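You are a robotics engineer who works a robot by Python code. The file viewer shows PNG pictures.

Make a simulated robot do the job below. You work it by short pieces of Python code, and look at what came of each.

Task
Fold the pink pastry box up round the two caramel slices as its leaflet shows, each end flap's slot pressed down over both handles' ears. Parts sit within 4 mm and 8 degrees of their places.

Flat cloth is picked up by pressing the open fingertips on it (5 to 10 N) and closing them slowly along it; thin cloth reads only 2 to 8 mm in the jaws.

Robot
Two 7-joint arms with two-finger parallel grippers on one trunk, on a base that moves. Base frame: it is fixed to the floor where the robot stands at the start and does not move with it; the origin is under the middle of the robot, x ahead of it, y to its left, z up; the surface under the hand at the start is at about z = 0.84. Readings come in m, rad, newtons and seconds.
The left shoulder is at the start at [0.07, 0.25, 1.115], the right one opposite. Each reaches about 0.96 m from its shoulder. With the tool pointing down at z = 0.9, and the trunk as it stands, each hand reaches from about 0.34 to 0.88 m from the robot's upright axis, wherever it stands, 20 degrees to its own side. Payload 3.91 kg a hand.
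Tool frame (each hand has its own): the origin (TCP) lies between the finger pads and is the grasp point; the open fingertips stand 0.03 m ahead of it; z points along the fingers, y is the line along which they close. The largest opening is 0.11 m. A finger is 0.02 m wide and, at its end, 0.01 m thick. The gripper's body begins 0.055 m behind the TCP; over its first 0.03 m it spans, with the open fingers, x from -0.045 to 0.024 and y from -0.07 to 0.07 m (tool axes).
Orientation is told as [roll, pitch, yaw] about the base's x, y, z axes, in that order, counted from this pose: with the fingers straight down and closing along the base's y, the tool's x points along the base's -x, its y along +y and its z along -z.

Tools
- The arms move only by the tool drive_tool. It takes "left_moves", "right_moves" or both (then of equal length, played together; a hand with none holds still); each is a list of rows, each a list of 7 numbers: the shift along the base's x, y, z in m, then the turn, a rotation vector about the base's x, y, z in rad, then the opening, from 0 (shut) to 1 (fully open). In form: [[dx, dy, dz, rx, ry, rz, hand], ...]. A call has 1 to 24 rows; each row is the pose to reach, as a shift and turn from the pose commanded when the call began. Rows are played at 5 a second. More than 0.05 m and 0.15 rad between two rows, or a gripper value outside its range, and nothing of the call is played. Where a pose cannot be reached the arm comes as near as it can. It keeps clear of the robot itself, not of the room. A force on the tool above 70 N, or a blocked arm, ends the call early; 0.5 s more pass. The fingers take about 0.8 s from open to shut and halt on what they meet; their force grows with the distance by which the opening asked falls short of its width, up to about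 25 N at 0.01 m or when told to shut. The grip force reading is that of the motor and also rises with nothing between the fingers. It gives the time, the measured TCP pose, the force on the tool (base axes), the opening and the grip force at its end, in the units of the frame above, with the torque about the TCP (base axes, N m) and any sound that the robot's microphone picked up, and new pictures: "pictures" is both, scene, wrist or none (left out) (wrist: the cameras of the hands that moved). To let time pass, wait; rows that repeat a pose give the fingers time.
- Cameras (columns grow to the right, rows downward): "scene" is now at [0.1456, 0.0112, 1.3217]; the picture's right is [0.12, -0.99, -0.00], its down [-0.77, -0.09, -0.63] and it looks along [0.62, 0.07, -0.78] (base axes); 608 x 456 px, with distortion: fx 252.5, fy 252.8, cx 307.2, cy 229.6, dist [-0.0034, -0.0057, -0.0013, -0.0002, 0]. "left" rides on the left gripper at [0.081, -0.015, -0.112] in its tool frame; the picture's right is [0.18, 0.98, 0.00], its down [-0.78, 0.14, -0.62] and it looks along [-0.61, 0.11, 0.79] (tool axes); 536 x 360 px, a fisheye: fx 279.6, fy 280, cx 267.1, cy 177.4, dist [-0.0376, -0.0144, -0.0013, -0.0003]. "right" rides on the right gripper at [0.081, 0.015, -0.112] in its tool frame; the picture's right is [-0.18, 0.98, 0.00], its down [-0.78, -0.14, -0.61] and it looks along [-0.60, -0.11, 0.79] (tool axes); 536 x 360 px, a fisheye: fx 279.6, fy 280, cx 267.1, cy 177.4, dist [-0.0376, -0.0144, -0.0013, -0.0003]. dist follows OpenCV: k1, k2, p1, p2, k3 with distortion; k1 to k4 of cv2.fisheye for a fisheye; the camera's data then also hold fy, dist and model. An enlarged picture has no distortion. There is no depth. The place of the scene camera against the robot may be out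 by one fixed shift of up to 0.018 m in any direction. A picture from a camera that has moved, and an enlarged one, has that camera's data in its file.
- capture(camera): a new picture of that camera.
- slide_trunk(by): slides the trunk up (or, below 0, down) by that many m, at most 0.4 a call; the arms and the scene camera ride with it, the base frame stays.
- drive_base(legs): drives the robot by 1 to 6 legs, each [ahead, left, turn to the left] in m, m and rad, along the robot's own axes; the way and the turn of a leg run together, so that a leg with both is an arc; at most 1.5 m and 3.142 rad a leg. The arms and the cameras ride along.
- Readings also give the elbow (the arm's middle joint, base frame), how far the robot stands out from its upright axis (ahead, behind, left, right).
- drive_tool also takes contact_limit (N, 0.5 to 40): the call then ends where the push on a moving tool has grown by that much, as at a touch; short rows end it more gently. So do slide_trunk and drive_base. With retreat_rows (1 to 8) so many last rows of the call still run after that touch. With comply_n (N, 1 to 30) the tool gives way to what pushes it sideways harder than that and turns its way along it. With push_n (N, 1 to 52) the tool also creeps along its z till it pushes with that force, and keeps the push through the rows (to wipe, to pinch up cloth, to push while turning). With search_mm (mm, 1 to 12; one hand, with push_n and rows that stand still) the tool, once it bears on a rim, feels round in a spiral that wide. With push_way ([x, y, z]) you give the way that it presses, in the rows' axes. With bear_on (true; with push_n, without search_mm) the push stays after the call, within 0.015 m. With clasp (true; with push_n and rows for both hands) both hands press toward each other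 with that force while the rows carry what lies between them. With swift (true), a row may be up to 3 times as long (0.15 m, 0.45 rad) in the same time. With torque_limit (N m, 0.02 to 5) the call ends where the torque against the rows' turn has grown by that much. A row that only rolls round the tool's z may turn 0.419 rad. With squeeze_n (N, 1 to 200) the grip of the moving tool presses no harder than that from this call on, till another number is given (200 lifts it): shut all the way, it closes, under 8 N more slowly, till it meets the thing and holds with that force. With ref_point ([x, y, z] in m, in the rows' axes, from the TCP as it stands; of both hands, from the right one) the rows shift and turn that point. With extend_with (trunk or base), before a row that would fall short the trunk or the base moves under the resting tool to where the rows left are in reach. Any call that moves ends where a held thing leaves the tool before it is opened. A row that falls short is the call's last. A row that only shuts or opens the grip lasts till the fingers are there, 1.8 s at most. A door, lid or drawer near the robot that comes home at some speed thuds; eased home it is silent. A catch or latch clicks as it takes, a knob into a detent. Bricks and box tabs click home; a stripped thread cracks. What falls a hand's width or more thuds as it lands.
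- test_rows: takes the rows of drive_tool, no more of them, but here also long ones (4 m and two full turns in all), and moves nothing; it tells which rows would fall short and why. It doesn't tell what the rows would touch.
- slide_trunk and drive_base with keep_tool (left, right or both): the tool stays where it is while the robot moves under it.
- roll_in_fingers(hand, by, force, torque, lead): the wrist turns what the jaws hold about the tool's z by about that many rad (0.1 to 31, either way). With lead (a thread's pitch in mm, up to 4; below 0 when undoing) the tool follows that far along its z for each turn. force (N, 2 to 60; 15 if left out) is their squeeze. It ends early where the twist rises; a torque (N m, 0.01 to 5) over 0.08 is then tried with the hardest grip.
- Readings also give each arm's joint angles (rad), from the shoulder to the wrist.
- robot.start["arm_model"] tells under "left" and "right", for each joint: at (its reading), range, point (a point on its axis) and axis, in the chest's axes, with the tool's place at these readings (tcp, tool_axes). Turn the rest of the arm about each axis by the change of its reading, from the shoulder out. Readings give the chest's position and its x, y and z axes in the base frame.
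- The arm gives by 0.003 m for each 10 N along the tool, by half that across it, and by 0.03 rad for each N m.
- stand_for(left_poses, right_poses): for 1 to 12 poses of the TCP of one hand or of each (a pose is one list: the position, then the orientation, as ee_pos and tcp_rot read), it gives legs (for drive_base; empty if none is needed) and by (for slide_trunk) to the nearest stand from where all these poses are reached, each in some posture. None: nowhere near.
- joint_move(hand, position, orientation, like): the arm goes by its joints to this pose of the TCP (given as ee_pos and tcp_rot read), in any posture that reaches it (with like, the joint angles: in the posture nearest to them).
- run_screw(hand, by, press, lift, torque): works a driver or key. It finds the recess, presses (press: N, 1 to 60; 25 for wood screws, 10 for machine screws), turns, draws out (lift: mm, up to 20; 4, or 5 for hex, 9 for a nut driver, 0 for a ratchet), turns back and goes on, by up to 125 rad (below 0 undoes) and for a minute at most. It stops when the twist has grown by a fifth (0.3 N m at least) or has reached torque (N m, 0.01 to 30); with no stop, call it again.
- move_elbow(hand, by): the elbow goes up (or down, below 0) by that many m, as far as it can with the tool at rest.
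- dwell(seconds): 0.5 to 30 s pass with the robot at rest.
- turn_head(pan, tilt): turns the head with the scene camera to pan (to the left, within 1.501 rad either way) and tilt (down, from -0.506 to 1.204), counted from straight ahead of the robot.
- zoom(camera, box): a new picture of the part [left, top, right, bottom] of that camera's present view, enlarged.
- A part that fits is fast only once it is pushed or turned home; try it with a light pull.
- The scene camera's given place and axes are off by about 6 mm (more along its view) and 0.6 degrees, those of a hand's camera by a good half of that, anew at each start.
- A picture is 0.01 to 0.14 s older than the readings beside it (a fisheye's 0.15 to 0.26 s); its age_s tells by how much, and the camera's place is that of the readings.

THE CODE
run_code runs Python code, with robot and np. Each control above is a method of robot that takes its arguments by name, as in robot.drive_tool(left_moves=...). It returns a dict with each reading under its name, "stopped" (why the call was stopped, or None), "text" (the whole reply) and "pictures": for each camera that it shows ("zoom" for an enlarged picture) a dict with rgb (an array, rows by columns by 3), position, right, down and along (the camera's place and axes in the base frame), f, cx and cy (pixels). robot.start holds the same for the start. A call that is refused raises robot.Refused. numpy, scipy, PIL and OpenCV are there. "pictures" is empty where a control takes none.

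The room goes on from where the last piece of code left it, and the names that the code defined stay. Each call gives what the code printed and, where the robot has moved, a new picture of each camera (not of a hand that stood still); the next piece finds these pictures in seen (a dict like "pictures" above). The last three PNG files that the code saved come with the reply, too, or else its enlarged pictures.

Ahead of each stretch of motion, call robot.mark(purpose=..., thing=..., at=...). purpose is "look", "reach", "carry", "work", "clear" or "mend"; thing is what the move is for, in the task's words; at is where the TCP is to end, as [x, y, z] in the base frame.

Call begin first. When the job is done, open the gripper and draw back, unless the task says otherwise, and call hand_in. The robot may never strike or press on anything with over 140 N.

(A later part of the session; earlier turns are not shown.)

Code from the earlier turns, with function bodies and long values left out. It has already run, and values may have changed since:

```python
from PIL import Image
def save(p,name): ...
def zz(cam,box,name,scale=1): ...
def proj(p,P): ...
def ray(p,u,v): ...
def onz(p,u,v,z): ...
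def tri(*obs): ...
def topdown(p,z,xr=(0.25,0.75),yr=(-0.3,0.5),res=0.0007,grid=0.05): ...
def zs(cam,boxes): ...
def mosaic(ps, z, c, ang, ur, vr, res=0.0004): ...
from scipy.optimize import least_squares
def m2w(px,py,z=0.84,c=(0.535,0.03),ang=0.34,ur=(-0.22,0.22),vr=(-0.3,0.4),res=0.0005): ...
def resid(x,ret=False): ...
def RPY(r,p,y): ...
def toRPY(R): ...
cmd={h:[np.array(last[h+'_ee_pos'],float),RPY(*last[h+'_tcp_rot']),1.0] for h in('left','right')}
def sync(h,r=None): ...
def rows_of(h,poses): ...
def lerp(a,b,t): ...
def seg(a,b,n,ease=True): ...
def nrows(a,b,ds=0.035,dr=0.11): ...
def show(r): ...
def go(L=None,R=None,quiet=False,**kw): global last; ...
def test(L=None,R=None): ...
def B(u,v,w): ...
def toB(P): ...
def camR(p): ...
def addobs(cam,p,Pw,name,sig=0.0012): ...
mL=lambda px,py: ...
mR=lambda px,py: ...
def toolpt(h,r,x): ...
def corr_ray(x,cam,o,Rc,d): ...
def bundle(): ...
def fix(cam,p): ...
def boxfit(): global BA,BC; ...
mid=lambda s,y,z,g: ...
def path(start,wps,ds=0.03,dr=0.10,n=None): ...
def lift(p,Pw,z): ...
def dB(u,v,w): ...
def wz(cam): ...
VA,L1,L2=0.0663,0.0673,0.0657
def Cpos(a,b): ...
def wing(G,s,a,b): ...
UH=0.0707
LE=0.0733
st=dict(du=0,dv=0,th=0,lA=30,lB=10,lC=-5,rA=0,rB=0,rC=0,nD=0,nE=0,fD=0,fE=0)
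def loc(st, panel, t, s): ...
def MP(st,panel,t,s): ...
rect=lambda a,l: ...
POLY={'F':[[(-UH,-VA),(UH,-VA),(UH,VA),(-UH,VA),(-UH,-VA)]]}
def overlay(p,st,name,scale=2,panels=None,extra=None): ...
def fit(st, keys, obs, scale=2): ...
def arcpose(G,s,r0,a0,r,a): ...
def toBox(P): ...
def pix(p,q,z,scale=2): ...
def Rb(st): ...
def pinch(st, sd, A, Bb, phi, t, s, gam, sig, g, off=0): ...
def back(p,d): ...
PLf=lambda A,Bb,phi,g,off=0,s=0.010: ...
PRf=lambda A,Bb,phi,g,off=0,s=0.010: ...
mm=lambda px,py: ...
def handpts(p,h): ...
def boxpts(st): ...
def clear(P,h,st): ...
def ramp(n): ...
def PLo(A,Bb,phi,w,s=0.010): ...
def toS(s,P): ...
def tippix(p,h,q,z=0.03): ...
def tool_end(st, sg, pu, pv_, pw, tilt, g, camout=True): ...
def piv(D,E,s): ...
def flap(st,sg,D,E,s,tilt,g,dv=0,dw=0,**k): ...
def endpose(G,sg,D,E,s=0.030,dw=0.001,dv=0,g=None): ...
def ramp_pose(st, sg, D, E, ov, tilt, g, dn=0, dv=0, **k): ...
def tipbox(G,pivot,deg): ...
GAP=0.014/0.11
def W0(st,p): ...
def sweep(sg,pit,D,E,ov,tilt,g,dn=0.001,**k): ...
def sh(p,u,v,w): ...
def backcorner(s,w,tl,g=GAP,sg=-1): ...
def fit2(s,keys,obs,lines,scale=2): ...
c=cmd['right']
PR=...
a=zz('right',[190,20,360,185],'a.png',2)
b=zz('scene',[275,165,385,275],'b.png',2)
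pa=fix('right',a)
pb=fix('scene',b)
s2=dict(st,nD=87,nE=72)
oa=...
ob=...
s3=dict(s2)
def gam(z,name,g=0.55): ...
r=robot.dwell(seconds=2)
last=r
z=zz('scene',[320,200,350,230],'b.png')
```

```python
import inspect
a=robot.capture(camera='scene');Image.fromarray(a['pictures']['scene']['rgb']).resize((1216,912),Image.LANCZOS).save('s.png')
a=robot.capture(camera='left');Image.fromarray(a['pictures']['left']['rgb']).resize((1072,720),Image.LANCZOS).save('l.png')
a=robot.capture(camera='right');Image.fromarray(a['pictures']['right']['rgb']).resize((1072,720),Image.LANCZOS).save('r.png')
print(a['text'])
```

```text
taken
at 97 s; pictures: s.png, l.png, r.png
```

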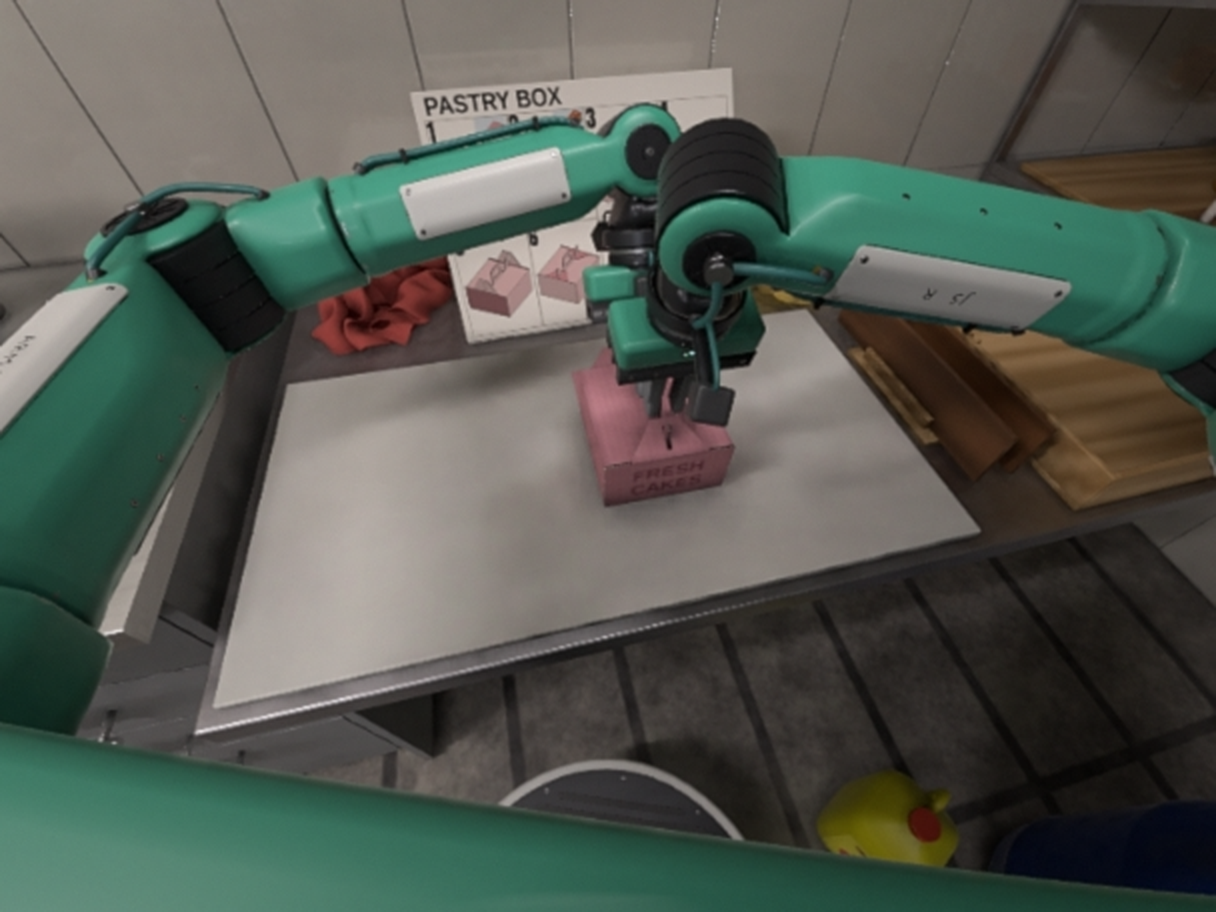

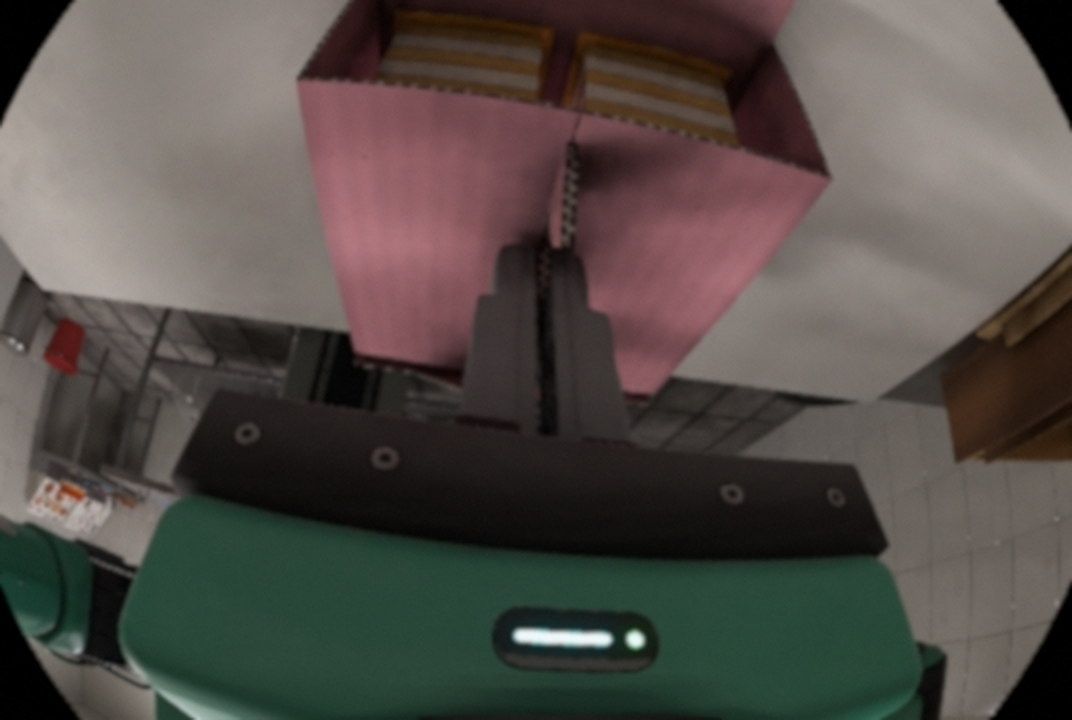

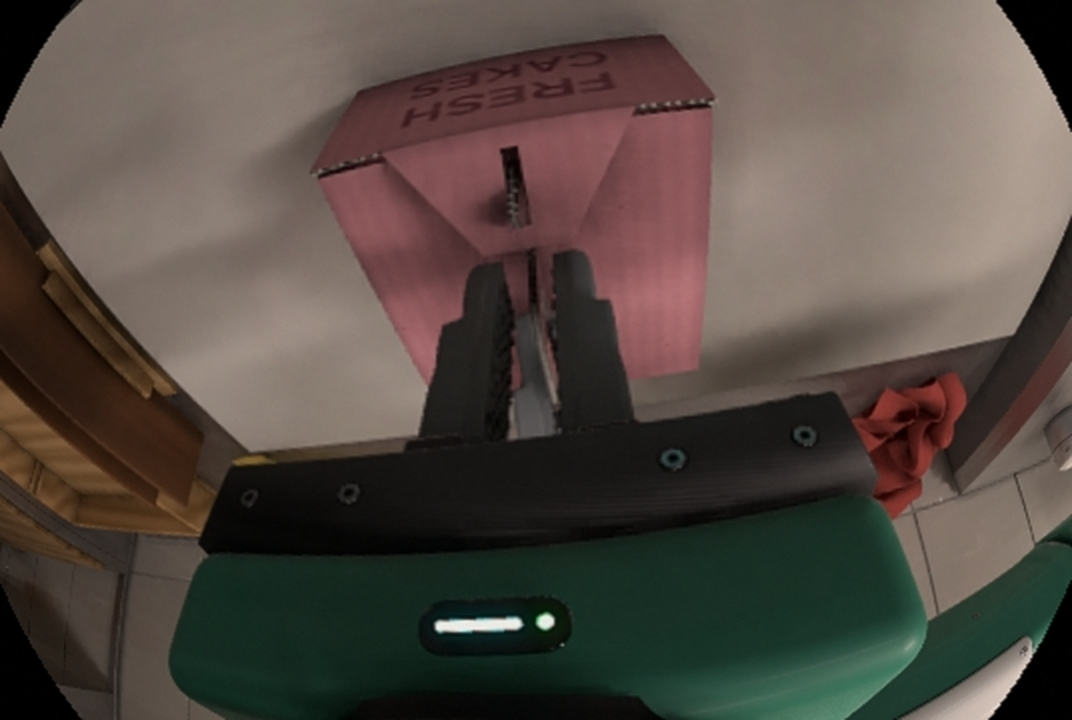

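```python
import os
fs=sorted([(os.path.getmtime(f),f) for f in os.listdir('.') if f.endswith('.png')])
print(os.getcwd(),[f for _,f in fs])
print(POLY)
z=zz('scene',[225,110,305,170],'z1.png',2)
z=zz('right',[200,50,320,150],'z2.png',2)
z=zz('left',[220,30,340,140],'z3.png',2)
```

```text
/workdir/runs/start0 ['leaf.png', 'blank.png', 'c.png', 'a.png', 'b.png', 's.png', 'l.png', 'r.png']
{'F': [[(-0.0707, -0.0663), (0.0707, -0.0663), (0.0707, 0.0663), (-0.0707, 0.0663), (-0.0707, -0.0663)]], 'lA': [[(-0.0707, 0), (0.0707, 0), (0.0707, 0.0673), (-0.0707, 0.0673), (-0.0707, 0)]], 'lB': [[(-0.0707, 0), (0.0707, 0), (0.0707, 0.0657), (-0.0707, 0.0657), (-0.0707, 0)]], 'lC': [[(0.06, 0), (0.06, 0.0297), (0.05, 0.021), (0.0445, 0.012), (0.0425, 0.0023), (0.028, 0.0023), (0.028, 0.033), (0.019, 0.041), (-0.019, 0.041), (-0.028, 0.033), (-0.028, 0.0023), (-0.0425, 0.0023), (-0.0445, 0.012), (-0.05, 0.021), (-0.06, 0.0297), (-0.06, 0)], [(-0.018, 0.011), (0.018, 0.011), (0.018, 0.0297), (-0.018, 0.0297), (-0.018, 0.011)]], 'rA': [[(-0.0707, 0), (0.0707, 0), (0.0707, 0.0673), (-0.0707, 0.0673), (-0.0707, 0)]], 'rB': [[(-0.0707, 0), (0.0707, 0), (0.0707, 0.0657), (-0.0707, 0.0657), (-0.0707, 0)]], 'rC': [[(0.06, 0), (0.06, 0.0297), (0.05, 0.021), (0.0445, 0.012), (0.0425, 0.0023), (0.028, 0.0023), (0.028, 0.033), (0.019, 0.041), (-0.019, 0.041), (-0.028, 0.033), (-0.028, 0.0023), (-0.0425, 0.0023), (-0.0445, 0.012), (-0.05, 0.021), (-0.06, 0.0297), (-0.06, 0)], [(-0.018, 0.011), (0.018, 0.011), (0.018, 0.0297), (-0.018, 0.0297), (-0.018, 0.011)]], 'nD': [[(-0.066, 0), (0.066, 0), (0.066, 0.0733), (-0.066, 0.0733), (-0.066, 0)]], 'nE': [[(-0.04, 0), (-0.0143, 0.0395), (0.0143, 0.0395), (0.04, 0)], [(-0.003, 0.007), (0.003, 0.007), (0.003, 0.032), (-0.003, 0.032), (-0.003, 0.007)]],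 'fD': [[(-0.066, 0), (0.066, 0), (0.066, 0.0733), (-0.066, 0.0733), (-0.066, 0)]], 'fE': [[(-0.04, 0), (-0.0143, 0.0395), (0.0143, 0.0395), (0.04, 0)], [(-0.003, 0.007), (0.003, 0.007), (0.003, 0.032), (-0.003, 0.032), (-0.003, 0.007)]]}
at 97 s; pictures: z1.png, z2.png, z3.png
```

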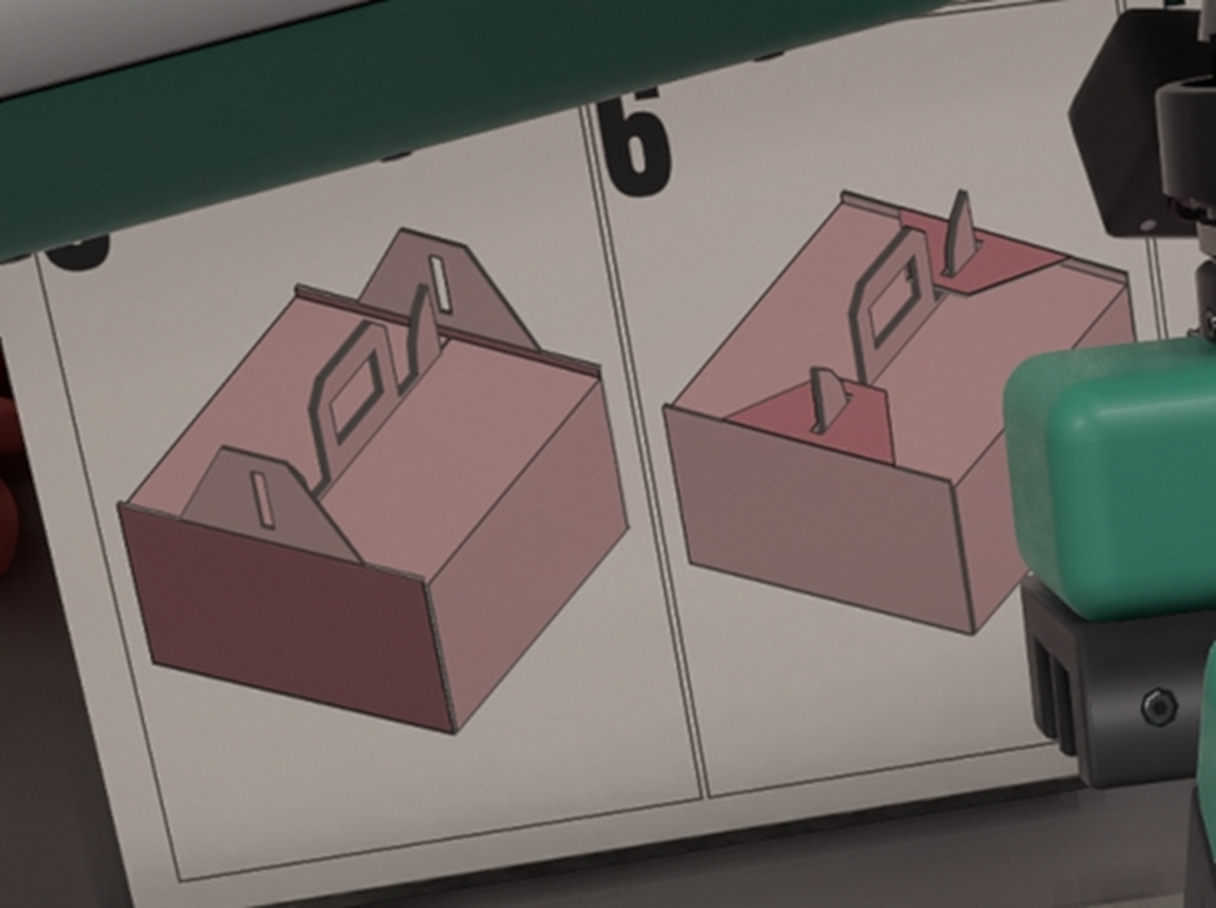

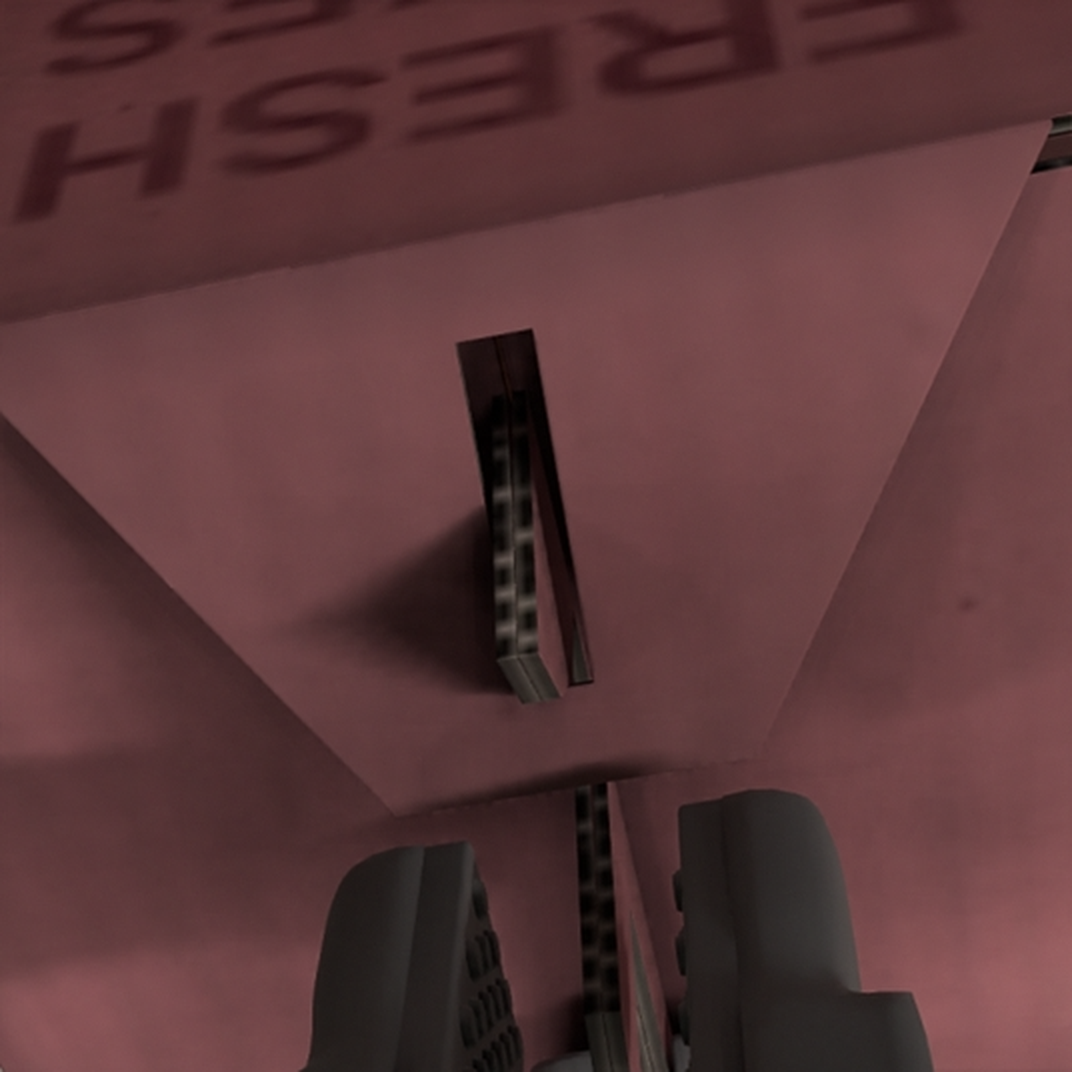

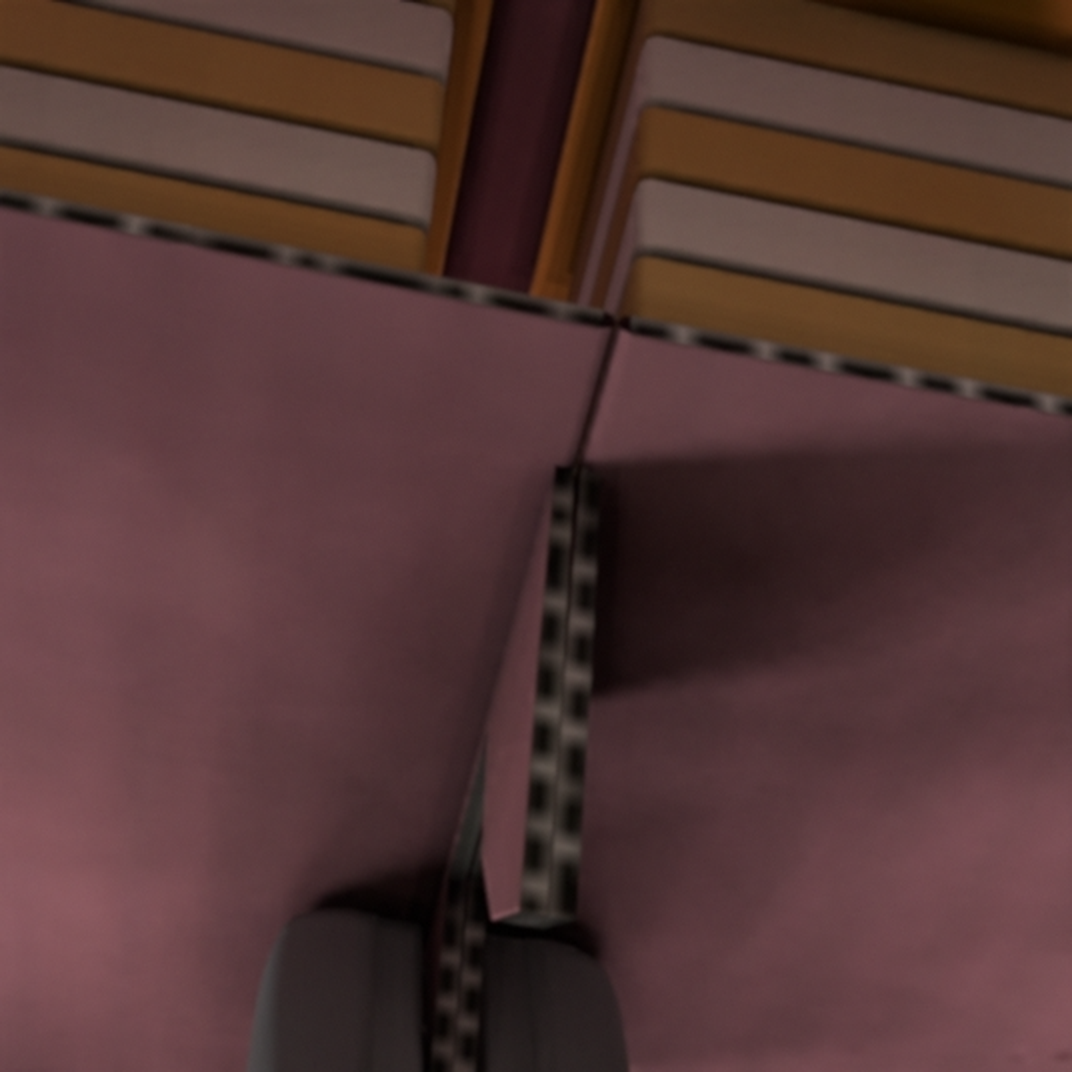

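View /workdir/runs/start0/leaf.png

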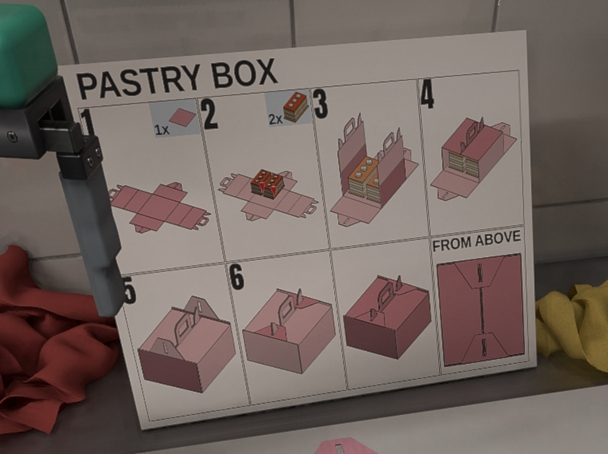

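View /workdir/runs/start0/blank.png

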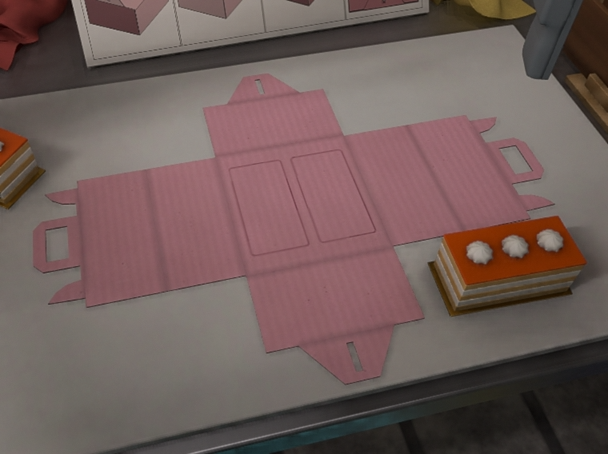

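```python
sc=fix('scene',robot.capture(camera='scene')['pictures']['scene'])
z1=zz('scene',[195,30,275,90],'z1.png',2)
z2=zz('scene',[300,150,400,225],'z2.png',2)
z3=zz('scene',[320,20,400,80],'z3.png',2)
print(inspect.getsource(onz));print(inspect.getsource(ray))
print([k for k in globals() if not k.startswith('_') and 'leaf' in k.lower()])
print(robot.start['text'][:3000])
```

```text
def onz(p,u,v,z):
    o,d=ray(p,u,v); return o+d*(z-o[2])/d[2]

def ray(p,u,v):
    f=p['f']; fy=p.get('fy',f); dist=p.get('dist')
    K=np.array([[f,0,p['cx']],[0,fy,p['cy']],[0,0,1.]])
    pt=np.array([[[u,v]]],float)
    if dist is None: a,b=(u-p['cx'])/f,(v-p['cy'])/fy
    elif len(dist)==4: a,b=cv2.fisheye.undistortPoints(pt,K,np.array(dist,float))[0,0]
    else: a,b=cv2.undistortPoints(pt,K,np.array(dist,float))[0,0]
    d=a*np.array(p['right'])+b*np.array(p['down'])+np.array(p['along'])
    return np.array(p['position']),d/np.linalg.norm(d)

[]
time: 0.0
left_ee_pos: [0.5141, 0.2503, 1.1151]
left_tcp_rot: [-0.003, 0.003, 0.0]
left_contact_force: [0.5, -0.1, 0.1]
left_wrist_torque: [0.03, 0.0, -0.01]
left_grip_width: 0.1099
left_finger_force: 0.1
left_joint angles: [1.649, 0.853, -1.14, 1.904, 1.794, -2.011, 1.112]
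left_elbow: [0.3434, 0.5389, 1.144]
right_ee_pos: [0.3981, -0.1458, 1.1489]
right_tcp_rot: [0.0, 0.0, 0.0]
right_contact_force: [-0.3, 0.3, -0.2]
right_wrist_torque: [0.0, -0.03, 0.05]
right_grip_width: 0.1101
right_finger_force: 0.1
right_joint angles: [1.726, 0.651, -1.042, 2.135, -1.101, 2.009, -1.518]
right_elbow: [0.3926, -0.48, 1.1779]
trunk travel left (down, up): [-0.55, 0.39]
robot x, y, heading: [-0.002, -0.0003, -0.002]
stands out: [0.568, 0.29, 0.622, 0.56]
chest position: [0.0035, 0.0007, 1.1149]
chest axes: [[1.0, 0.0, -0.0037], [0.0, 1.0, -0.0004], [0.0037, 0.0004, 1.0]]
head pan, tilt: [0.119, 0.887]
at 97 s; pictures: z1.png, z2.png, z3.png
```

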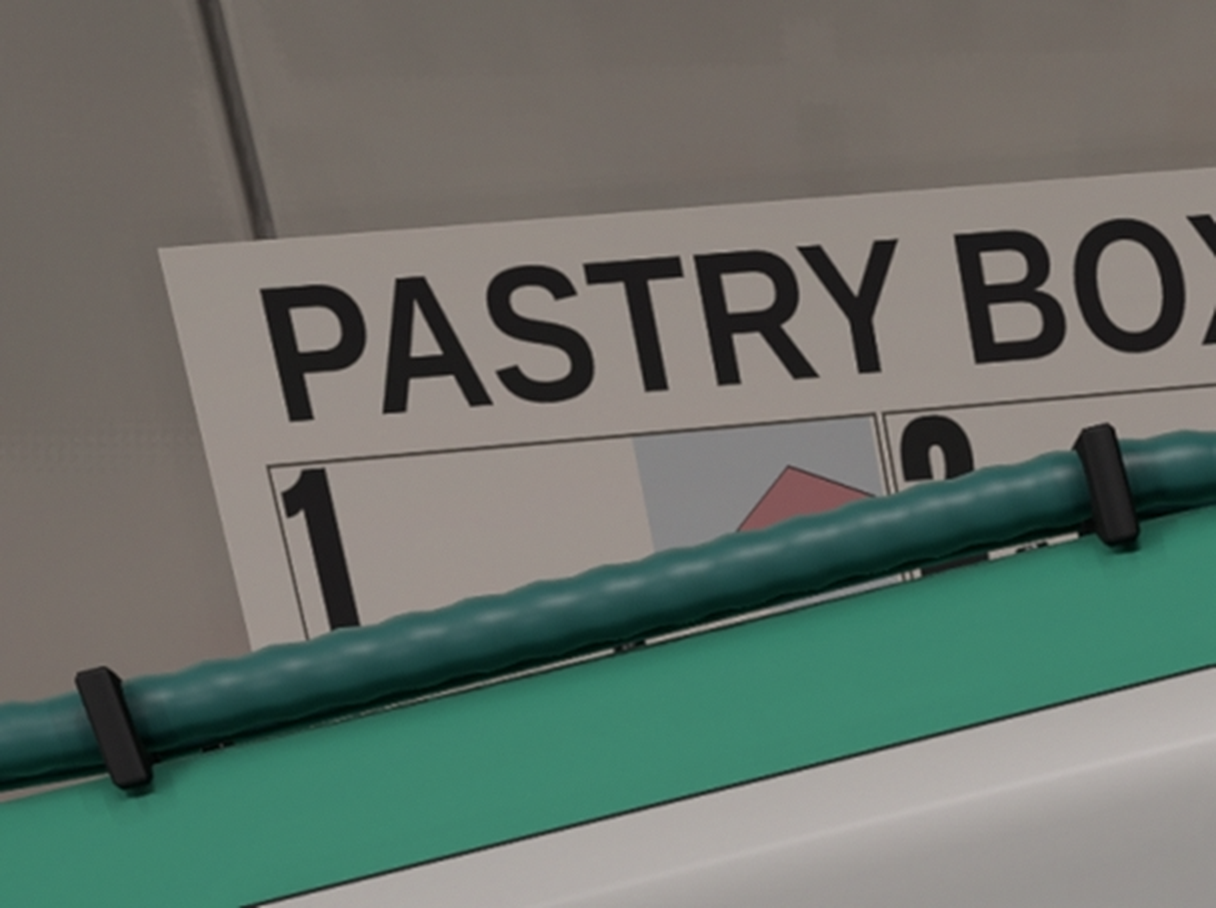

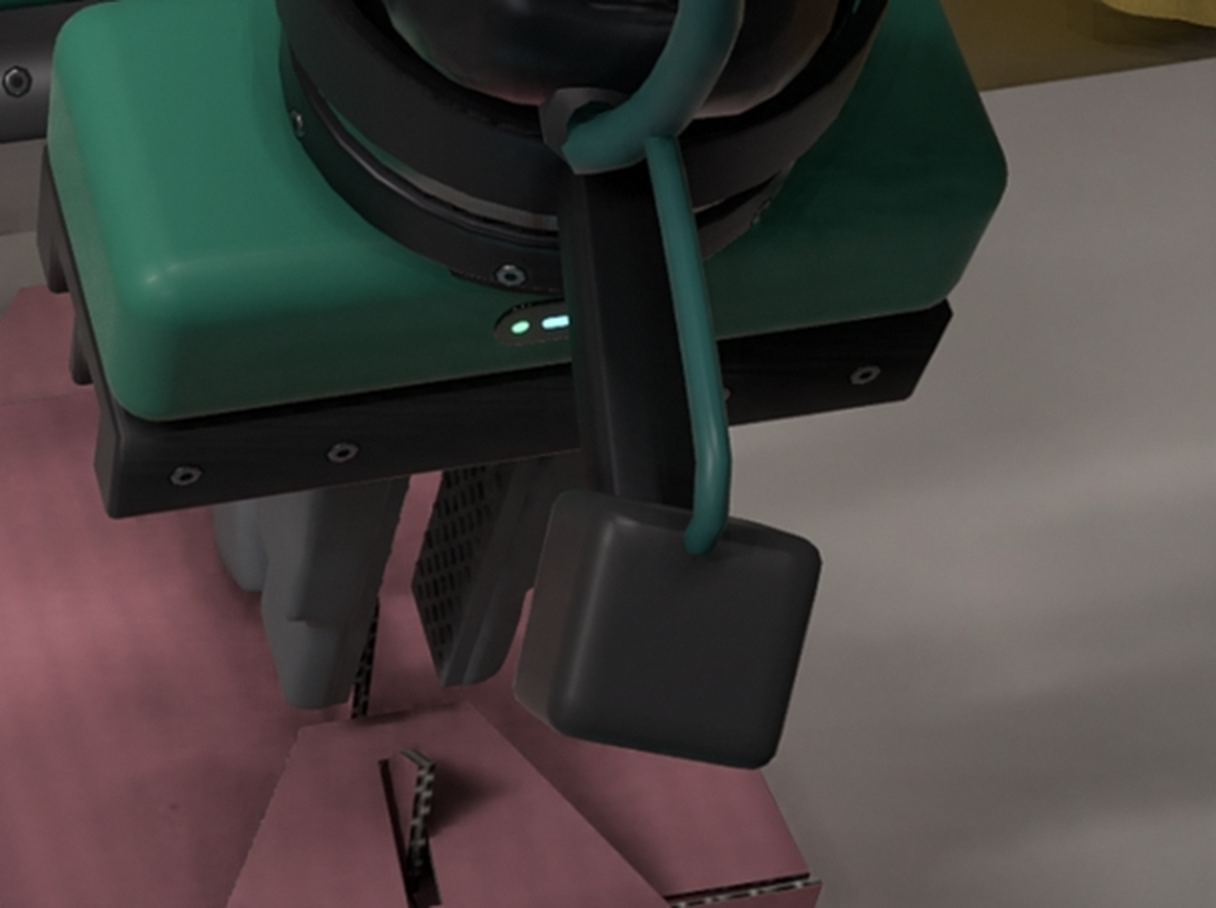

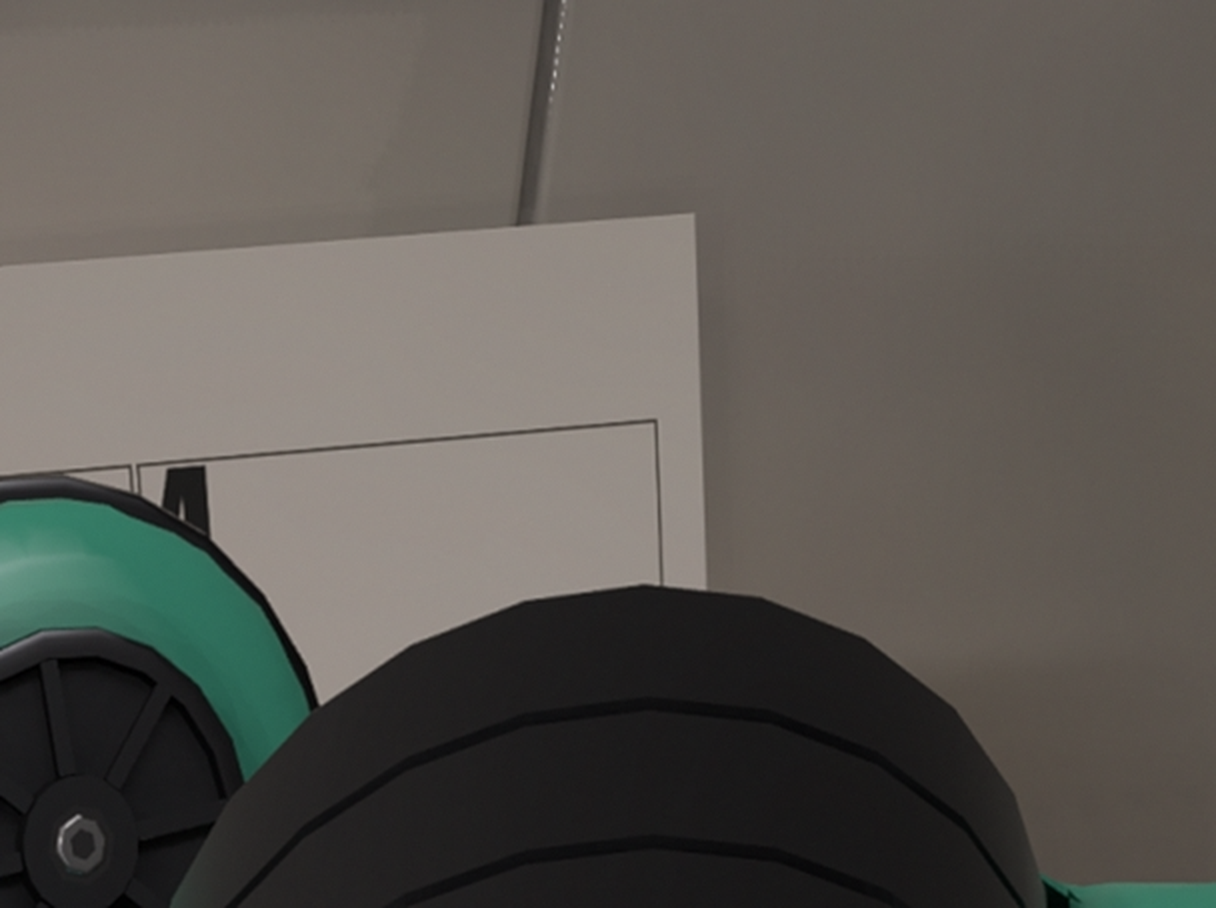

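```python
Z1,Z2,Z3=[fix('scene',z) for z in(z1,z2,z3)]
Z4=fix('scene',zz('scene',[225,110,305,170],'z4.png',1))
Z5=fix('scene',zz('scene',[225,135,305,195],'z5.png',2))
def px(p,P): return (proj(p,P)+0.5)*2
def lf(x):
    BL=B(x[0],x[1],-0.0103);a=x[2];l=x[3]
    ev=dB(np.sin(a),-np.cos(a),0);eu=dB(np.sin(l)*np.cos(a),np.sin(l)*np.sin(a),np.cos(l))
    return BL,ev,eu
def dl(p,pt,A,Bq):
    A_,B_=px(p,A),px(p,Bq);d=(B_-A_)/np.linalg.norm(B_-A_);e=np.array(pt)-A_;return [e[0]*d[1]-e[1]*d[0]]
def f(x):
    BL,ev,eu=lf(x);TL=BL+x[5]*eu;TR=TL+x[4]*ev;BR=BL+x[4]*ev
    return np.concatenate([px(Z1,TL)-[159,248],px(Z3,TR)-[694,213],dl(Z3,(707,588),TR,BR),dl(Z1,(250,650),TL,BL),dl(Z4,(133,905),TL,BL),dl(Z4,(0,345),TL,BL),dl(Z4,(245,905),BL,BR),dl(Z4,(1060,780),BL,BR)])
so=least_squares(f,[0.25,0.15,0,0.4,0.4,0.3]);print(so.x.round(4),np.degrees(so.x[2:4]),so.fun.round(1))
BL,ev,eu=lf(so.x);LN=np.cross(ev,eu);LN=LN*np.sign(LN@dB(-1,0,0));LP=BL
print(toBox(BL+so.x[5]*eu),toBox(BL+so.x[4]*ev))
# camera housing: back face corners
cp=robot.capture(camera='right')['pictures']['right']
def g(x):
    c=cp['position']-x[0]*cp['along'];r_=cp['right']*x[1];d_=cp['down']*x[2];c=c+x[3]*cp['right']+x[4]*cp['down']
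    return np.concatenate([px(Z2,c+r_+d_)-[603,507],px(Z2,c-r_+d_)-[826,545],px(Z2,c-r_-d_)-[775,773],px(Z2,c+r_-d_)-[548,732],100*x[3:5]*10])
for sg in(1,-1):
    so2=least_squares(g,[0.02,sg*0.015,0.015,0,0]);print(so2.x.round(4),so2.fun.round(0))
```

```text
[0.2495 0.2002 0.0379 0.5256 0.4206 0.3013] [ 2.17051083 30.11324932] [-0.5  0.6  1.  -0.6  1.  -1.8  2.1 -0.7  1.5 -1.5]
[0.40060954 0.20587987 0.25036902] [ 0.2654619  -0.22012815 -0.0103    ]
[ 0.0246  0.0113  0.0113 -0.0009  0.0019] [-22.  17. -18. -20.  18. -19.  22.  22.  -1.   2.]
[ 0.0246  0.0113  0.0113 -0.0009  0.0019] [-22.  17. -18. -20.  18. -19.  22.  22.  -1.   2.]
at 97 s; pictures: z4.png, z5.png
```

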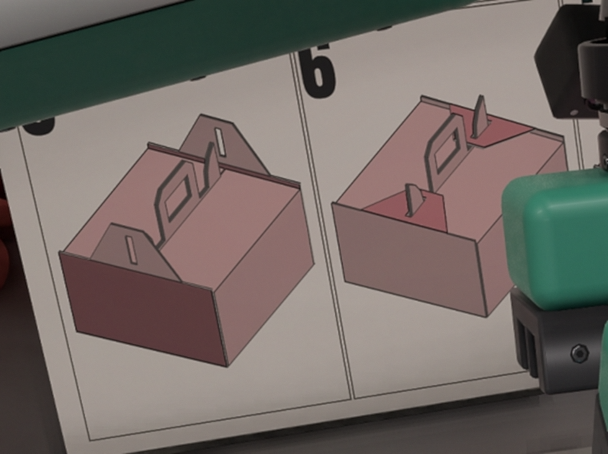

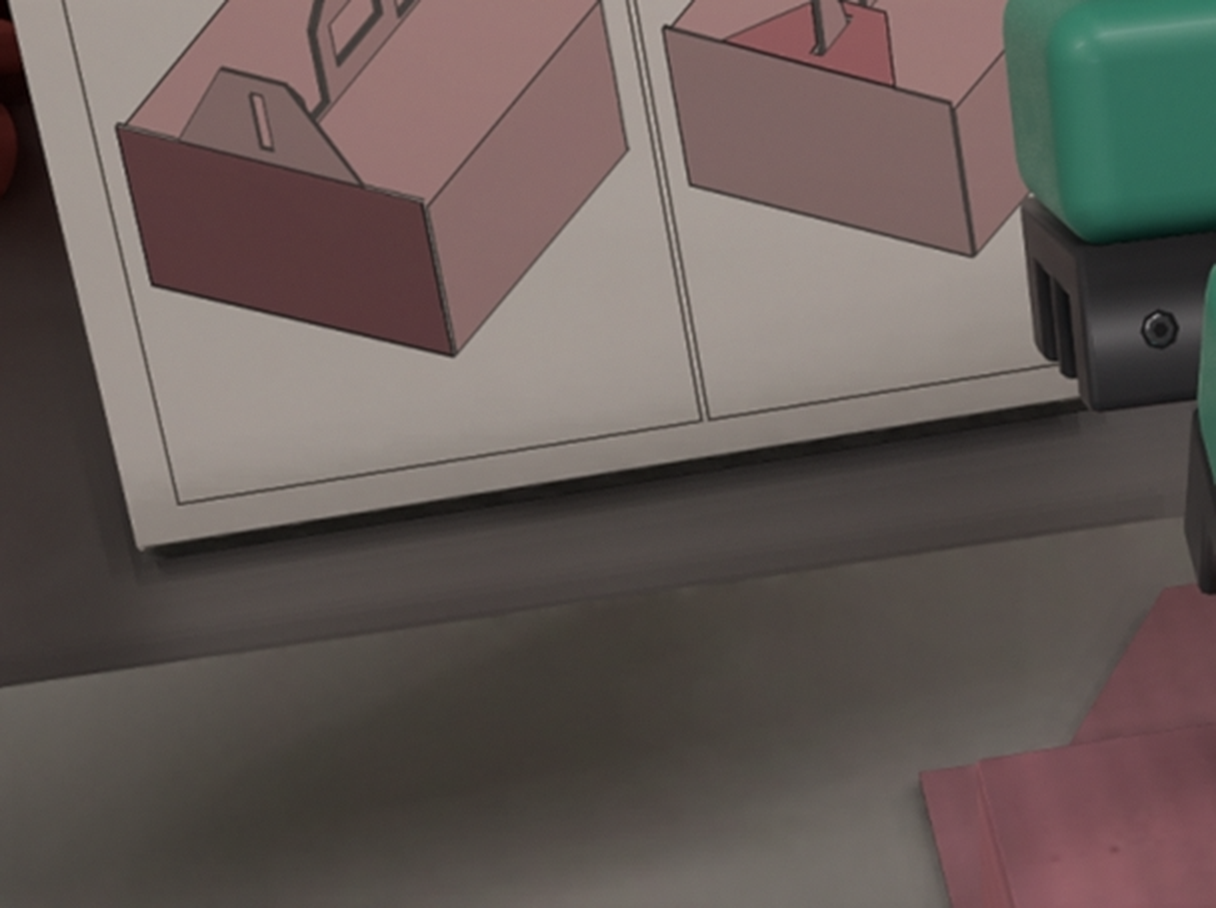

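```python
sync('right')
print('L tip',toS(st,toolpt('left',last,[0,0,0.03])),'R tip',toS(st,toolpt('right',last,[0,0,0.03])))
zr=fix('right',zz('right',[200,50,320,150],'z2.png',2))
s=dict(st,nD=86,nE=67)
overlay(zr,s,'a.png',panels=['lC','rC','nE'])
print(zr['rgb'].shape)
def inner(u,w,tl,g=GAP,v=0): return tool_end(st,-1,u,v,w,tl,g)
Rw=[inner(-0.045,0.094,6),inner(-0.0425,0.083,3),inner(-0.0392,0.0748,2)]
Rp=path(cmd['right'],Rw,ds=0.007,dr=0.06)
Rp+= [[Rp[-1][0],Rp[-1][1],0]]
print(len(Rp));test(R=Rp)
Lp=handpts([np.array(last['left_ee_pos']),RPY(*last['left_tcp_rot']),0.02],'left')
print([round(float(np.min(np.linalg.norm(handpts(p,'right')[:,None]-Lp[None],axis=2))),3) for p in Rp])
print([np.round(toS(st,p[0]+p[1]@[-0.045,0,-0.055]),3) for p in Rp], toS(st,toolpt('left',last,[-0.045,0,-0.055])))
```

```text
L tip [0.00933223 0.00105037 0.07625701] R tip [-0.03805489  0.00103534  0.10375651]
(536, 536, 3)
8
every row is in reach
[0.031, 0.03, 0.027, 0.022, 0.017, 0.016, 0.016, 0.016]
[array([-0.018,  0.001,  0.194]), array([-0.02 ,  0.   ,  0.189]), array([-0.019,  0.   ,  0.183]), array([-0.016, -0.   ,  0.177]), array([-0.012, -0.   ,  0.17 ]), array([-0.009, -0.   ,  0.165]), array([-0.007, -0.   ,  0.161]), array([-0.007, -0.   ,  0.161])] [0.00511194 0.00053136 0.17233989]
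at 97 s; pictures: scene, z2.png, a.png
```

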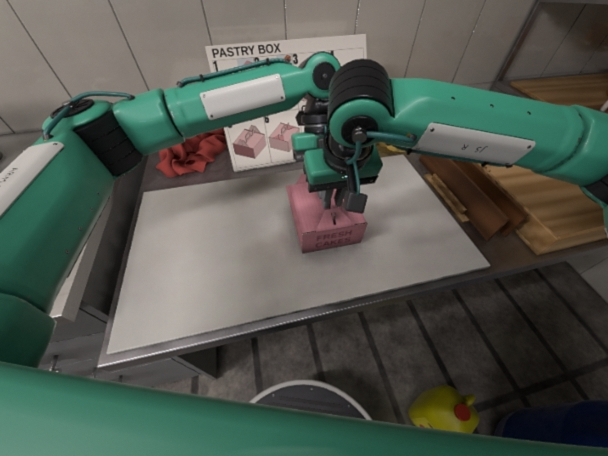

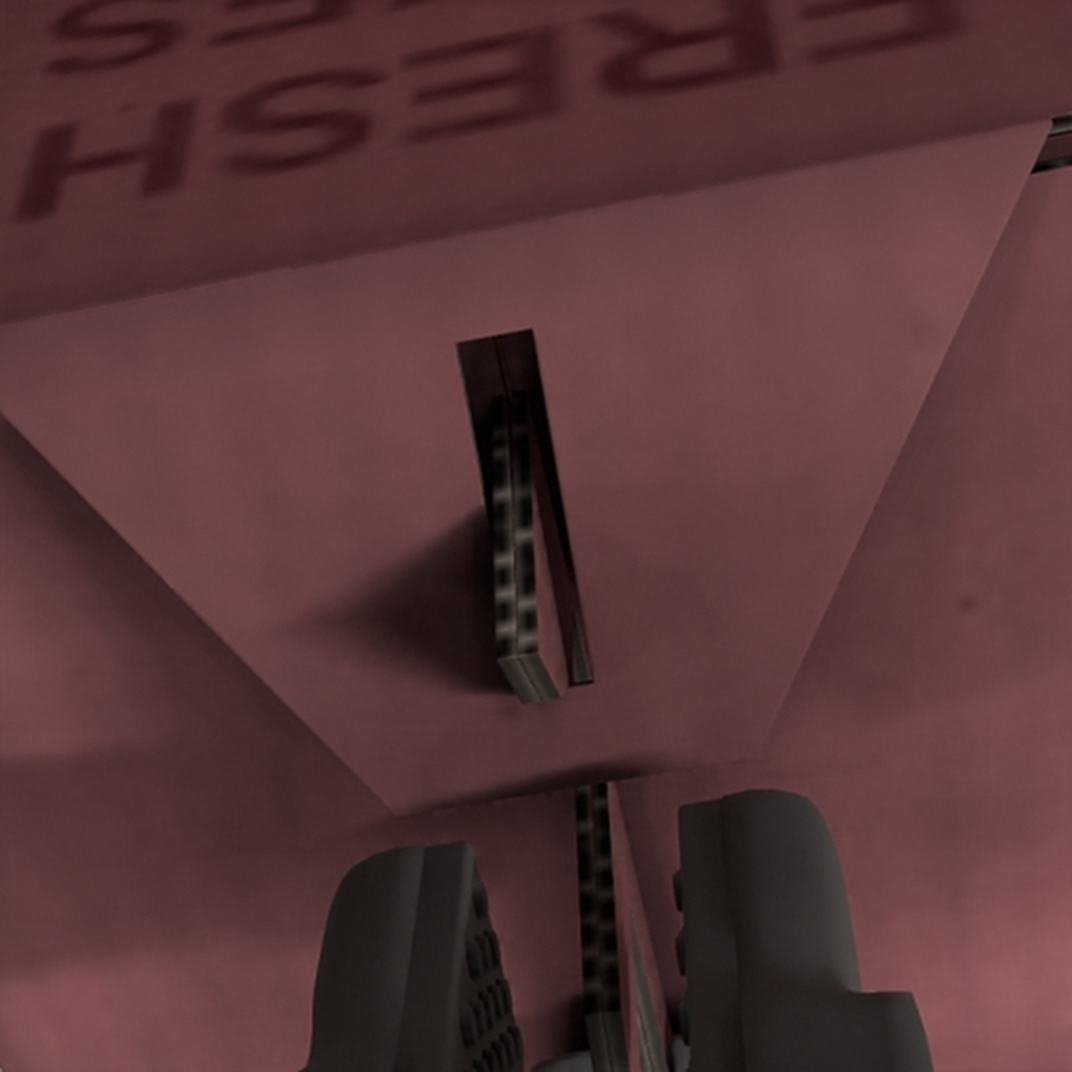

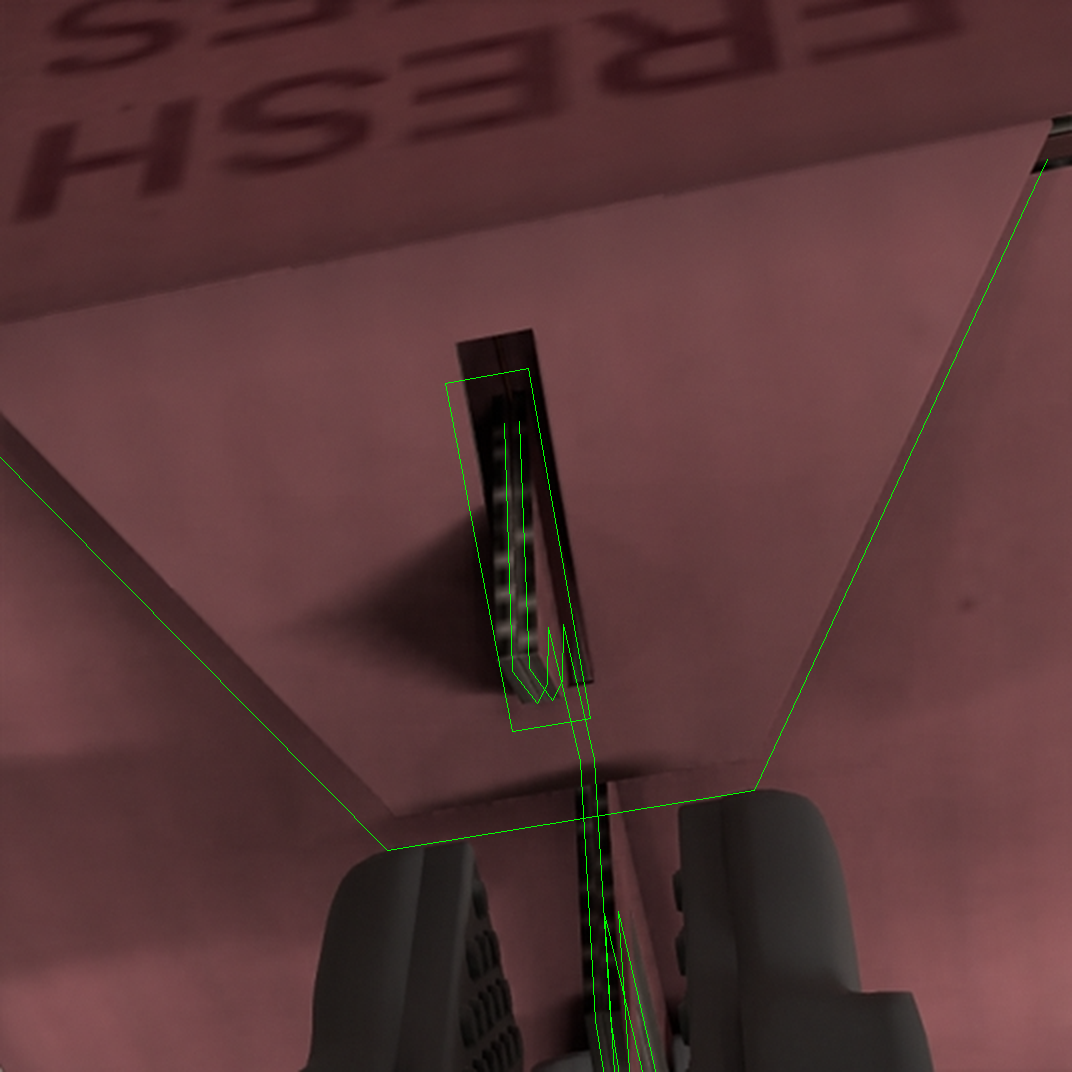

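```python
robot.mark(purpose='work',thing="near end flap's slot over the handles' ears",at=[round(float(x),4) for x in Rp[-1][0]])
r=go(R=Rp+[Rp[-1]],squeeze_n=200)
print('L tip',toS(st,toolpt('left',last,[0,0,0.03])),'R tip',toS(st,toolpt('right',last,[0,0,0.03])))
zr=fix('right',zz('right',[190,70,360,235],'z2.png',2))
zs_=fix('scene',zz('scene',[275,165,385,275],'z1.png',2))
```

```text
t 99.7 stopped None
left [0.5529 0.0201 0.9535] [-0.006 -0.443 -2.797] F [0.9, -0.2, -0.2] T [-0.06, 0.05, 0.02] w 0.0024 ff 24.9 q [1.496, 0.36, -1.426, 1.504, 1.932, -1.716, -1.607]
right [ 0.4842 -0.0039  0.9562] [ 0.004 -0.038  0.341] F [-0.1, -0.8, 3.5] T [-0.01, 0.01, 0.01] w 0.0018 ff 25.1 q [1.525, 0.361, -1.428, 1.93, -1.604, 1.688, -1.922]
["right joints allow a turn about the tool's z of: [2.618, -1.047]"]
L tip [ 0.01040011 -0.00105117  0.07555701] R tip [-0.04837108 -0.00073967  0.07538251]
at 100 s; pictures: scene, right, z2.png, z1.png
```

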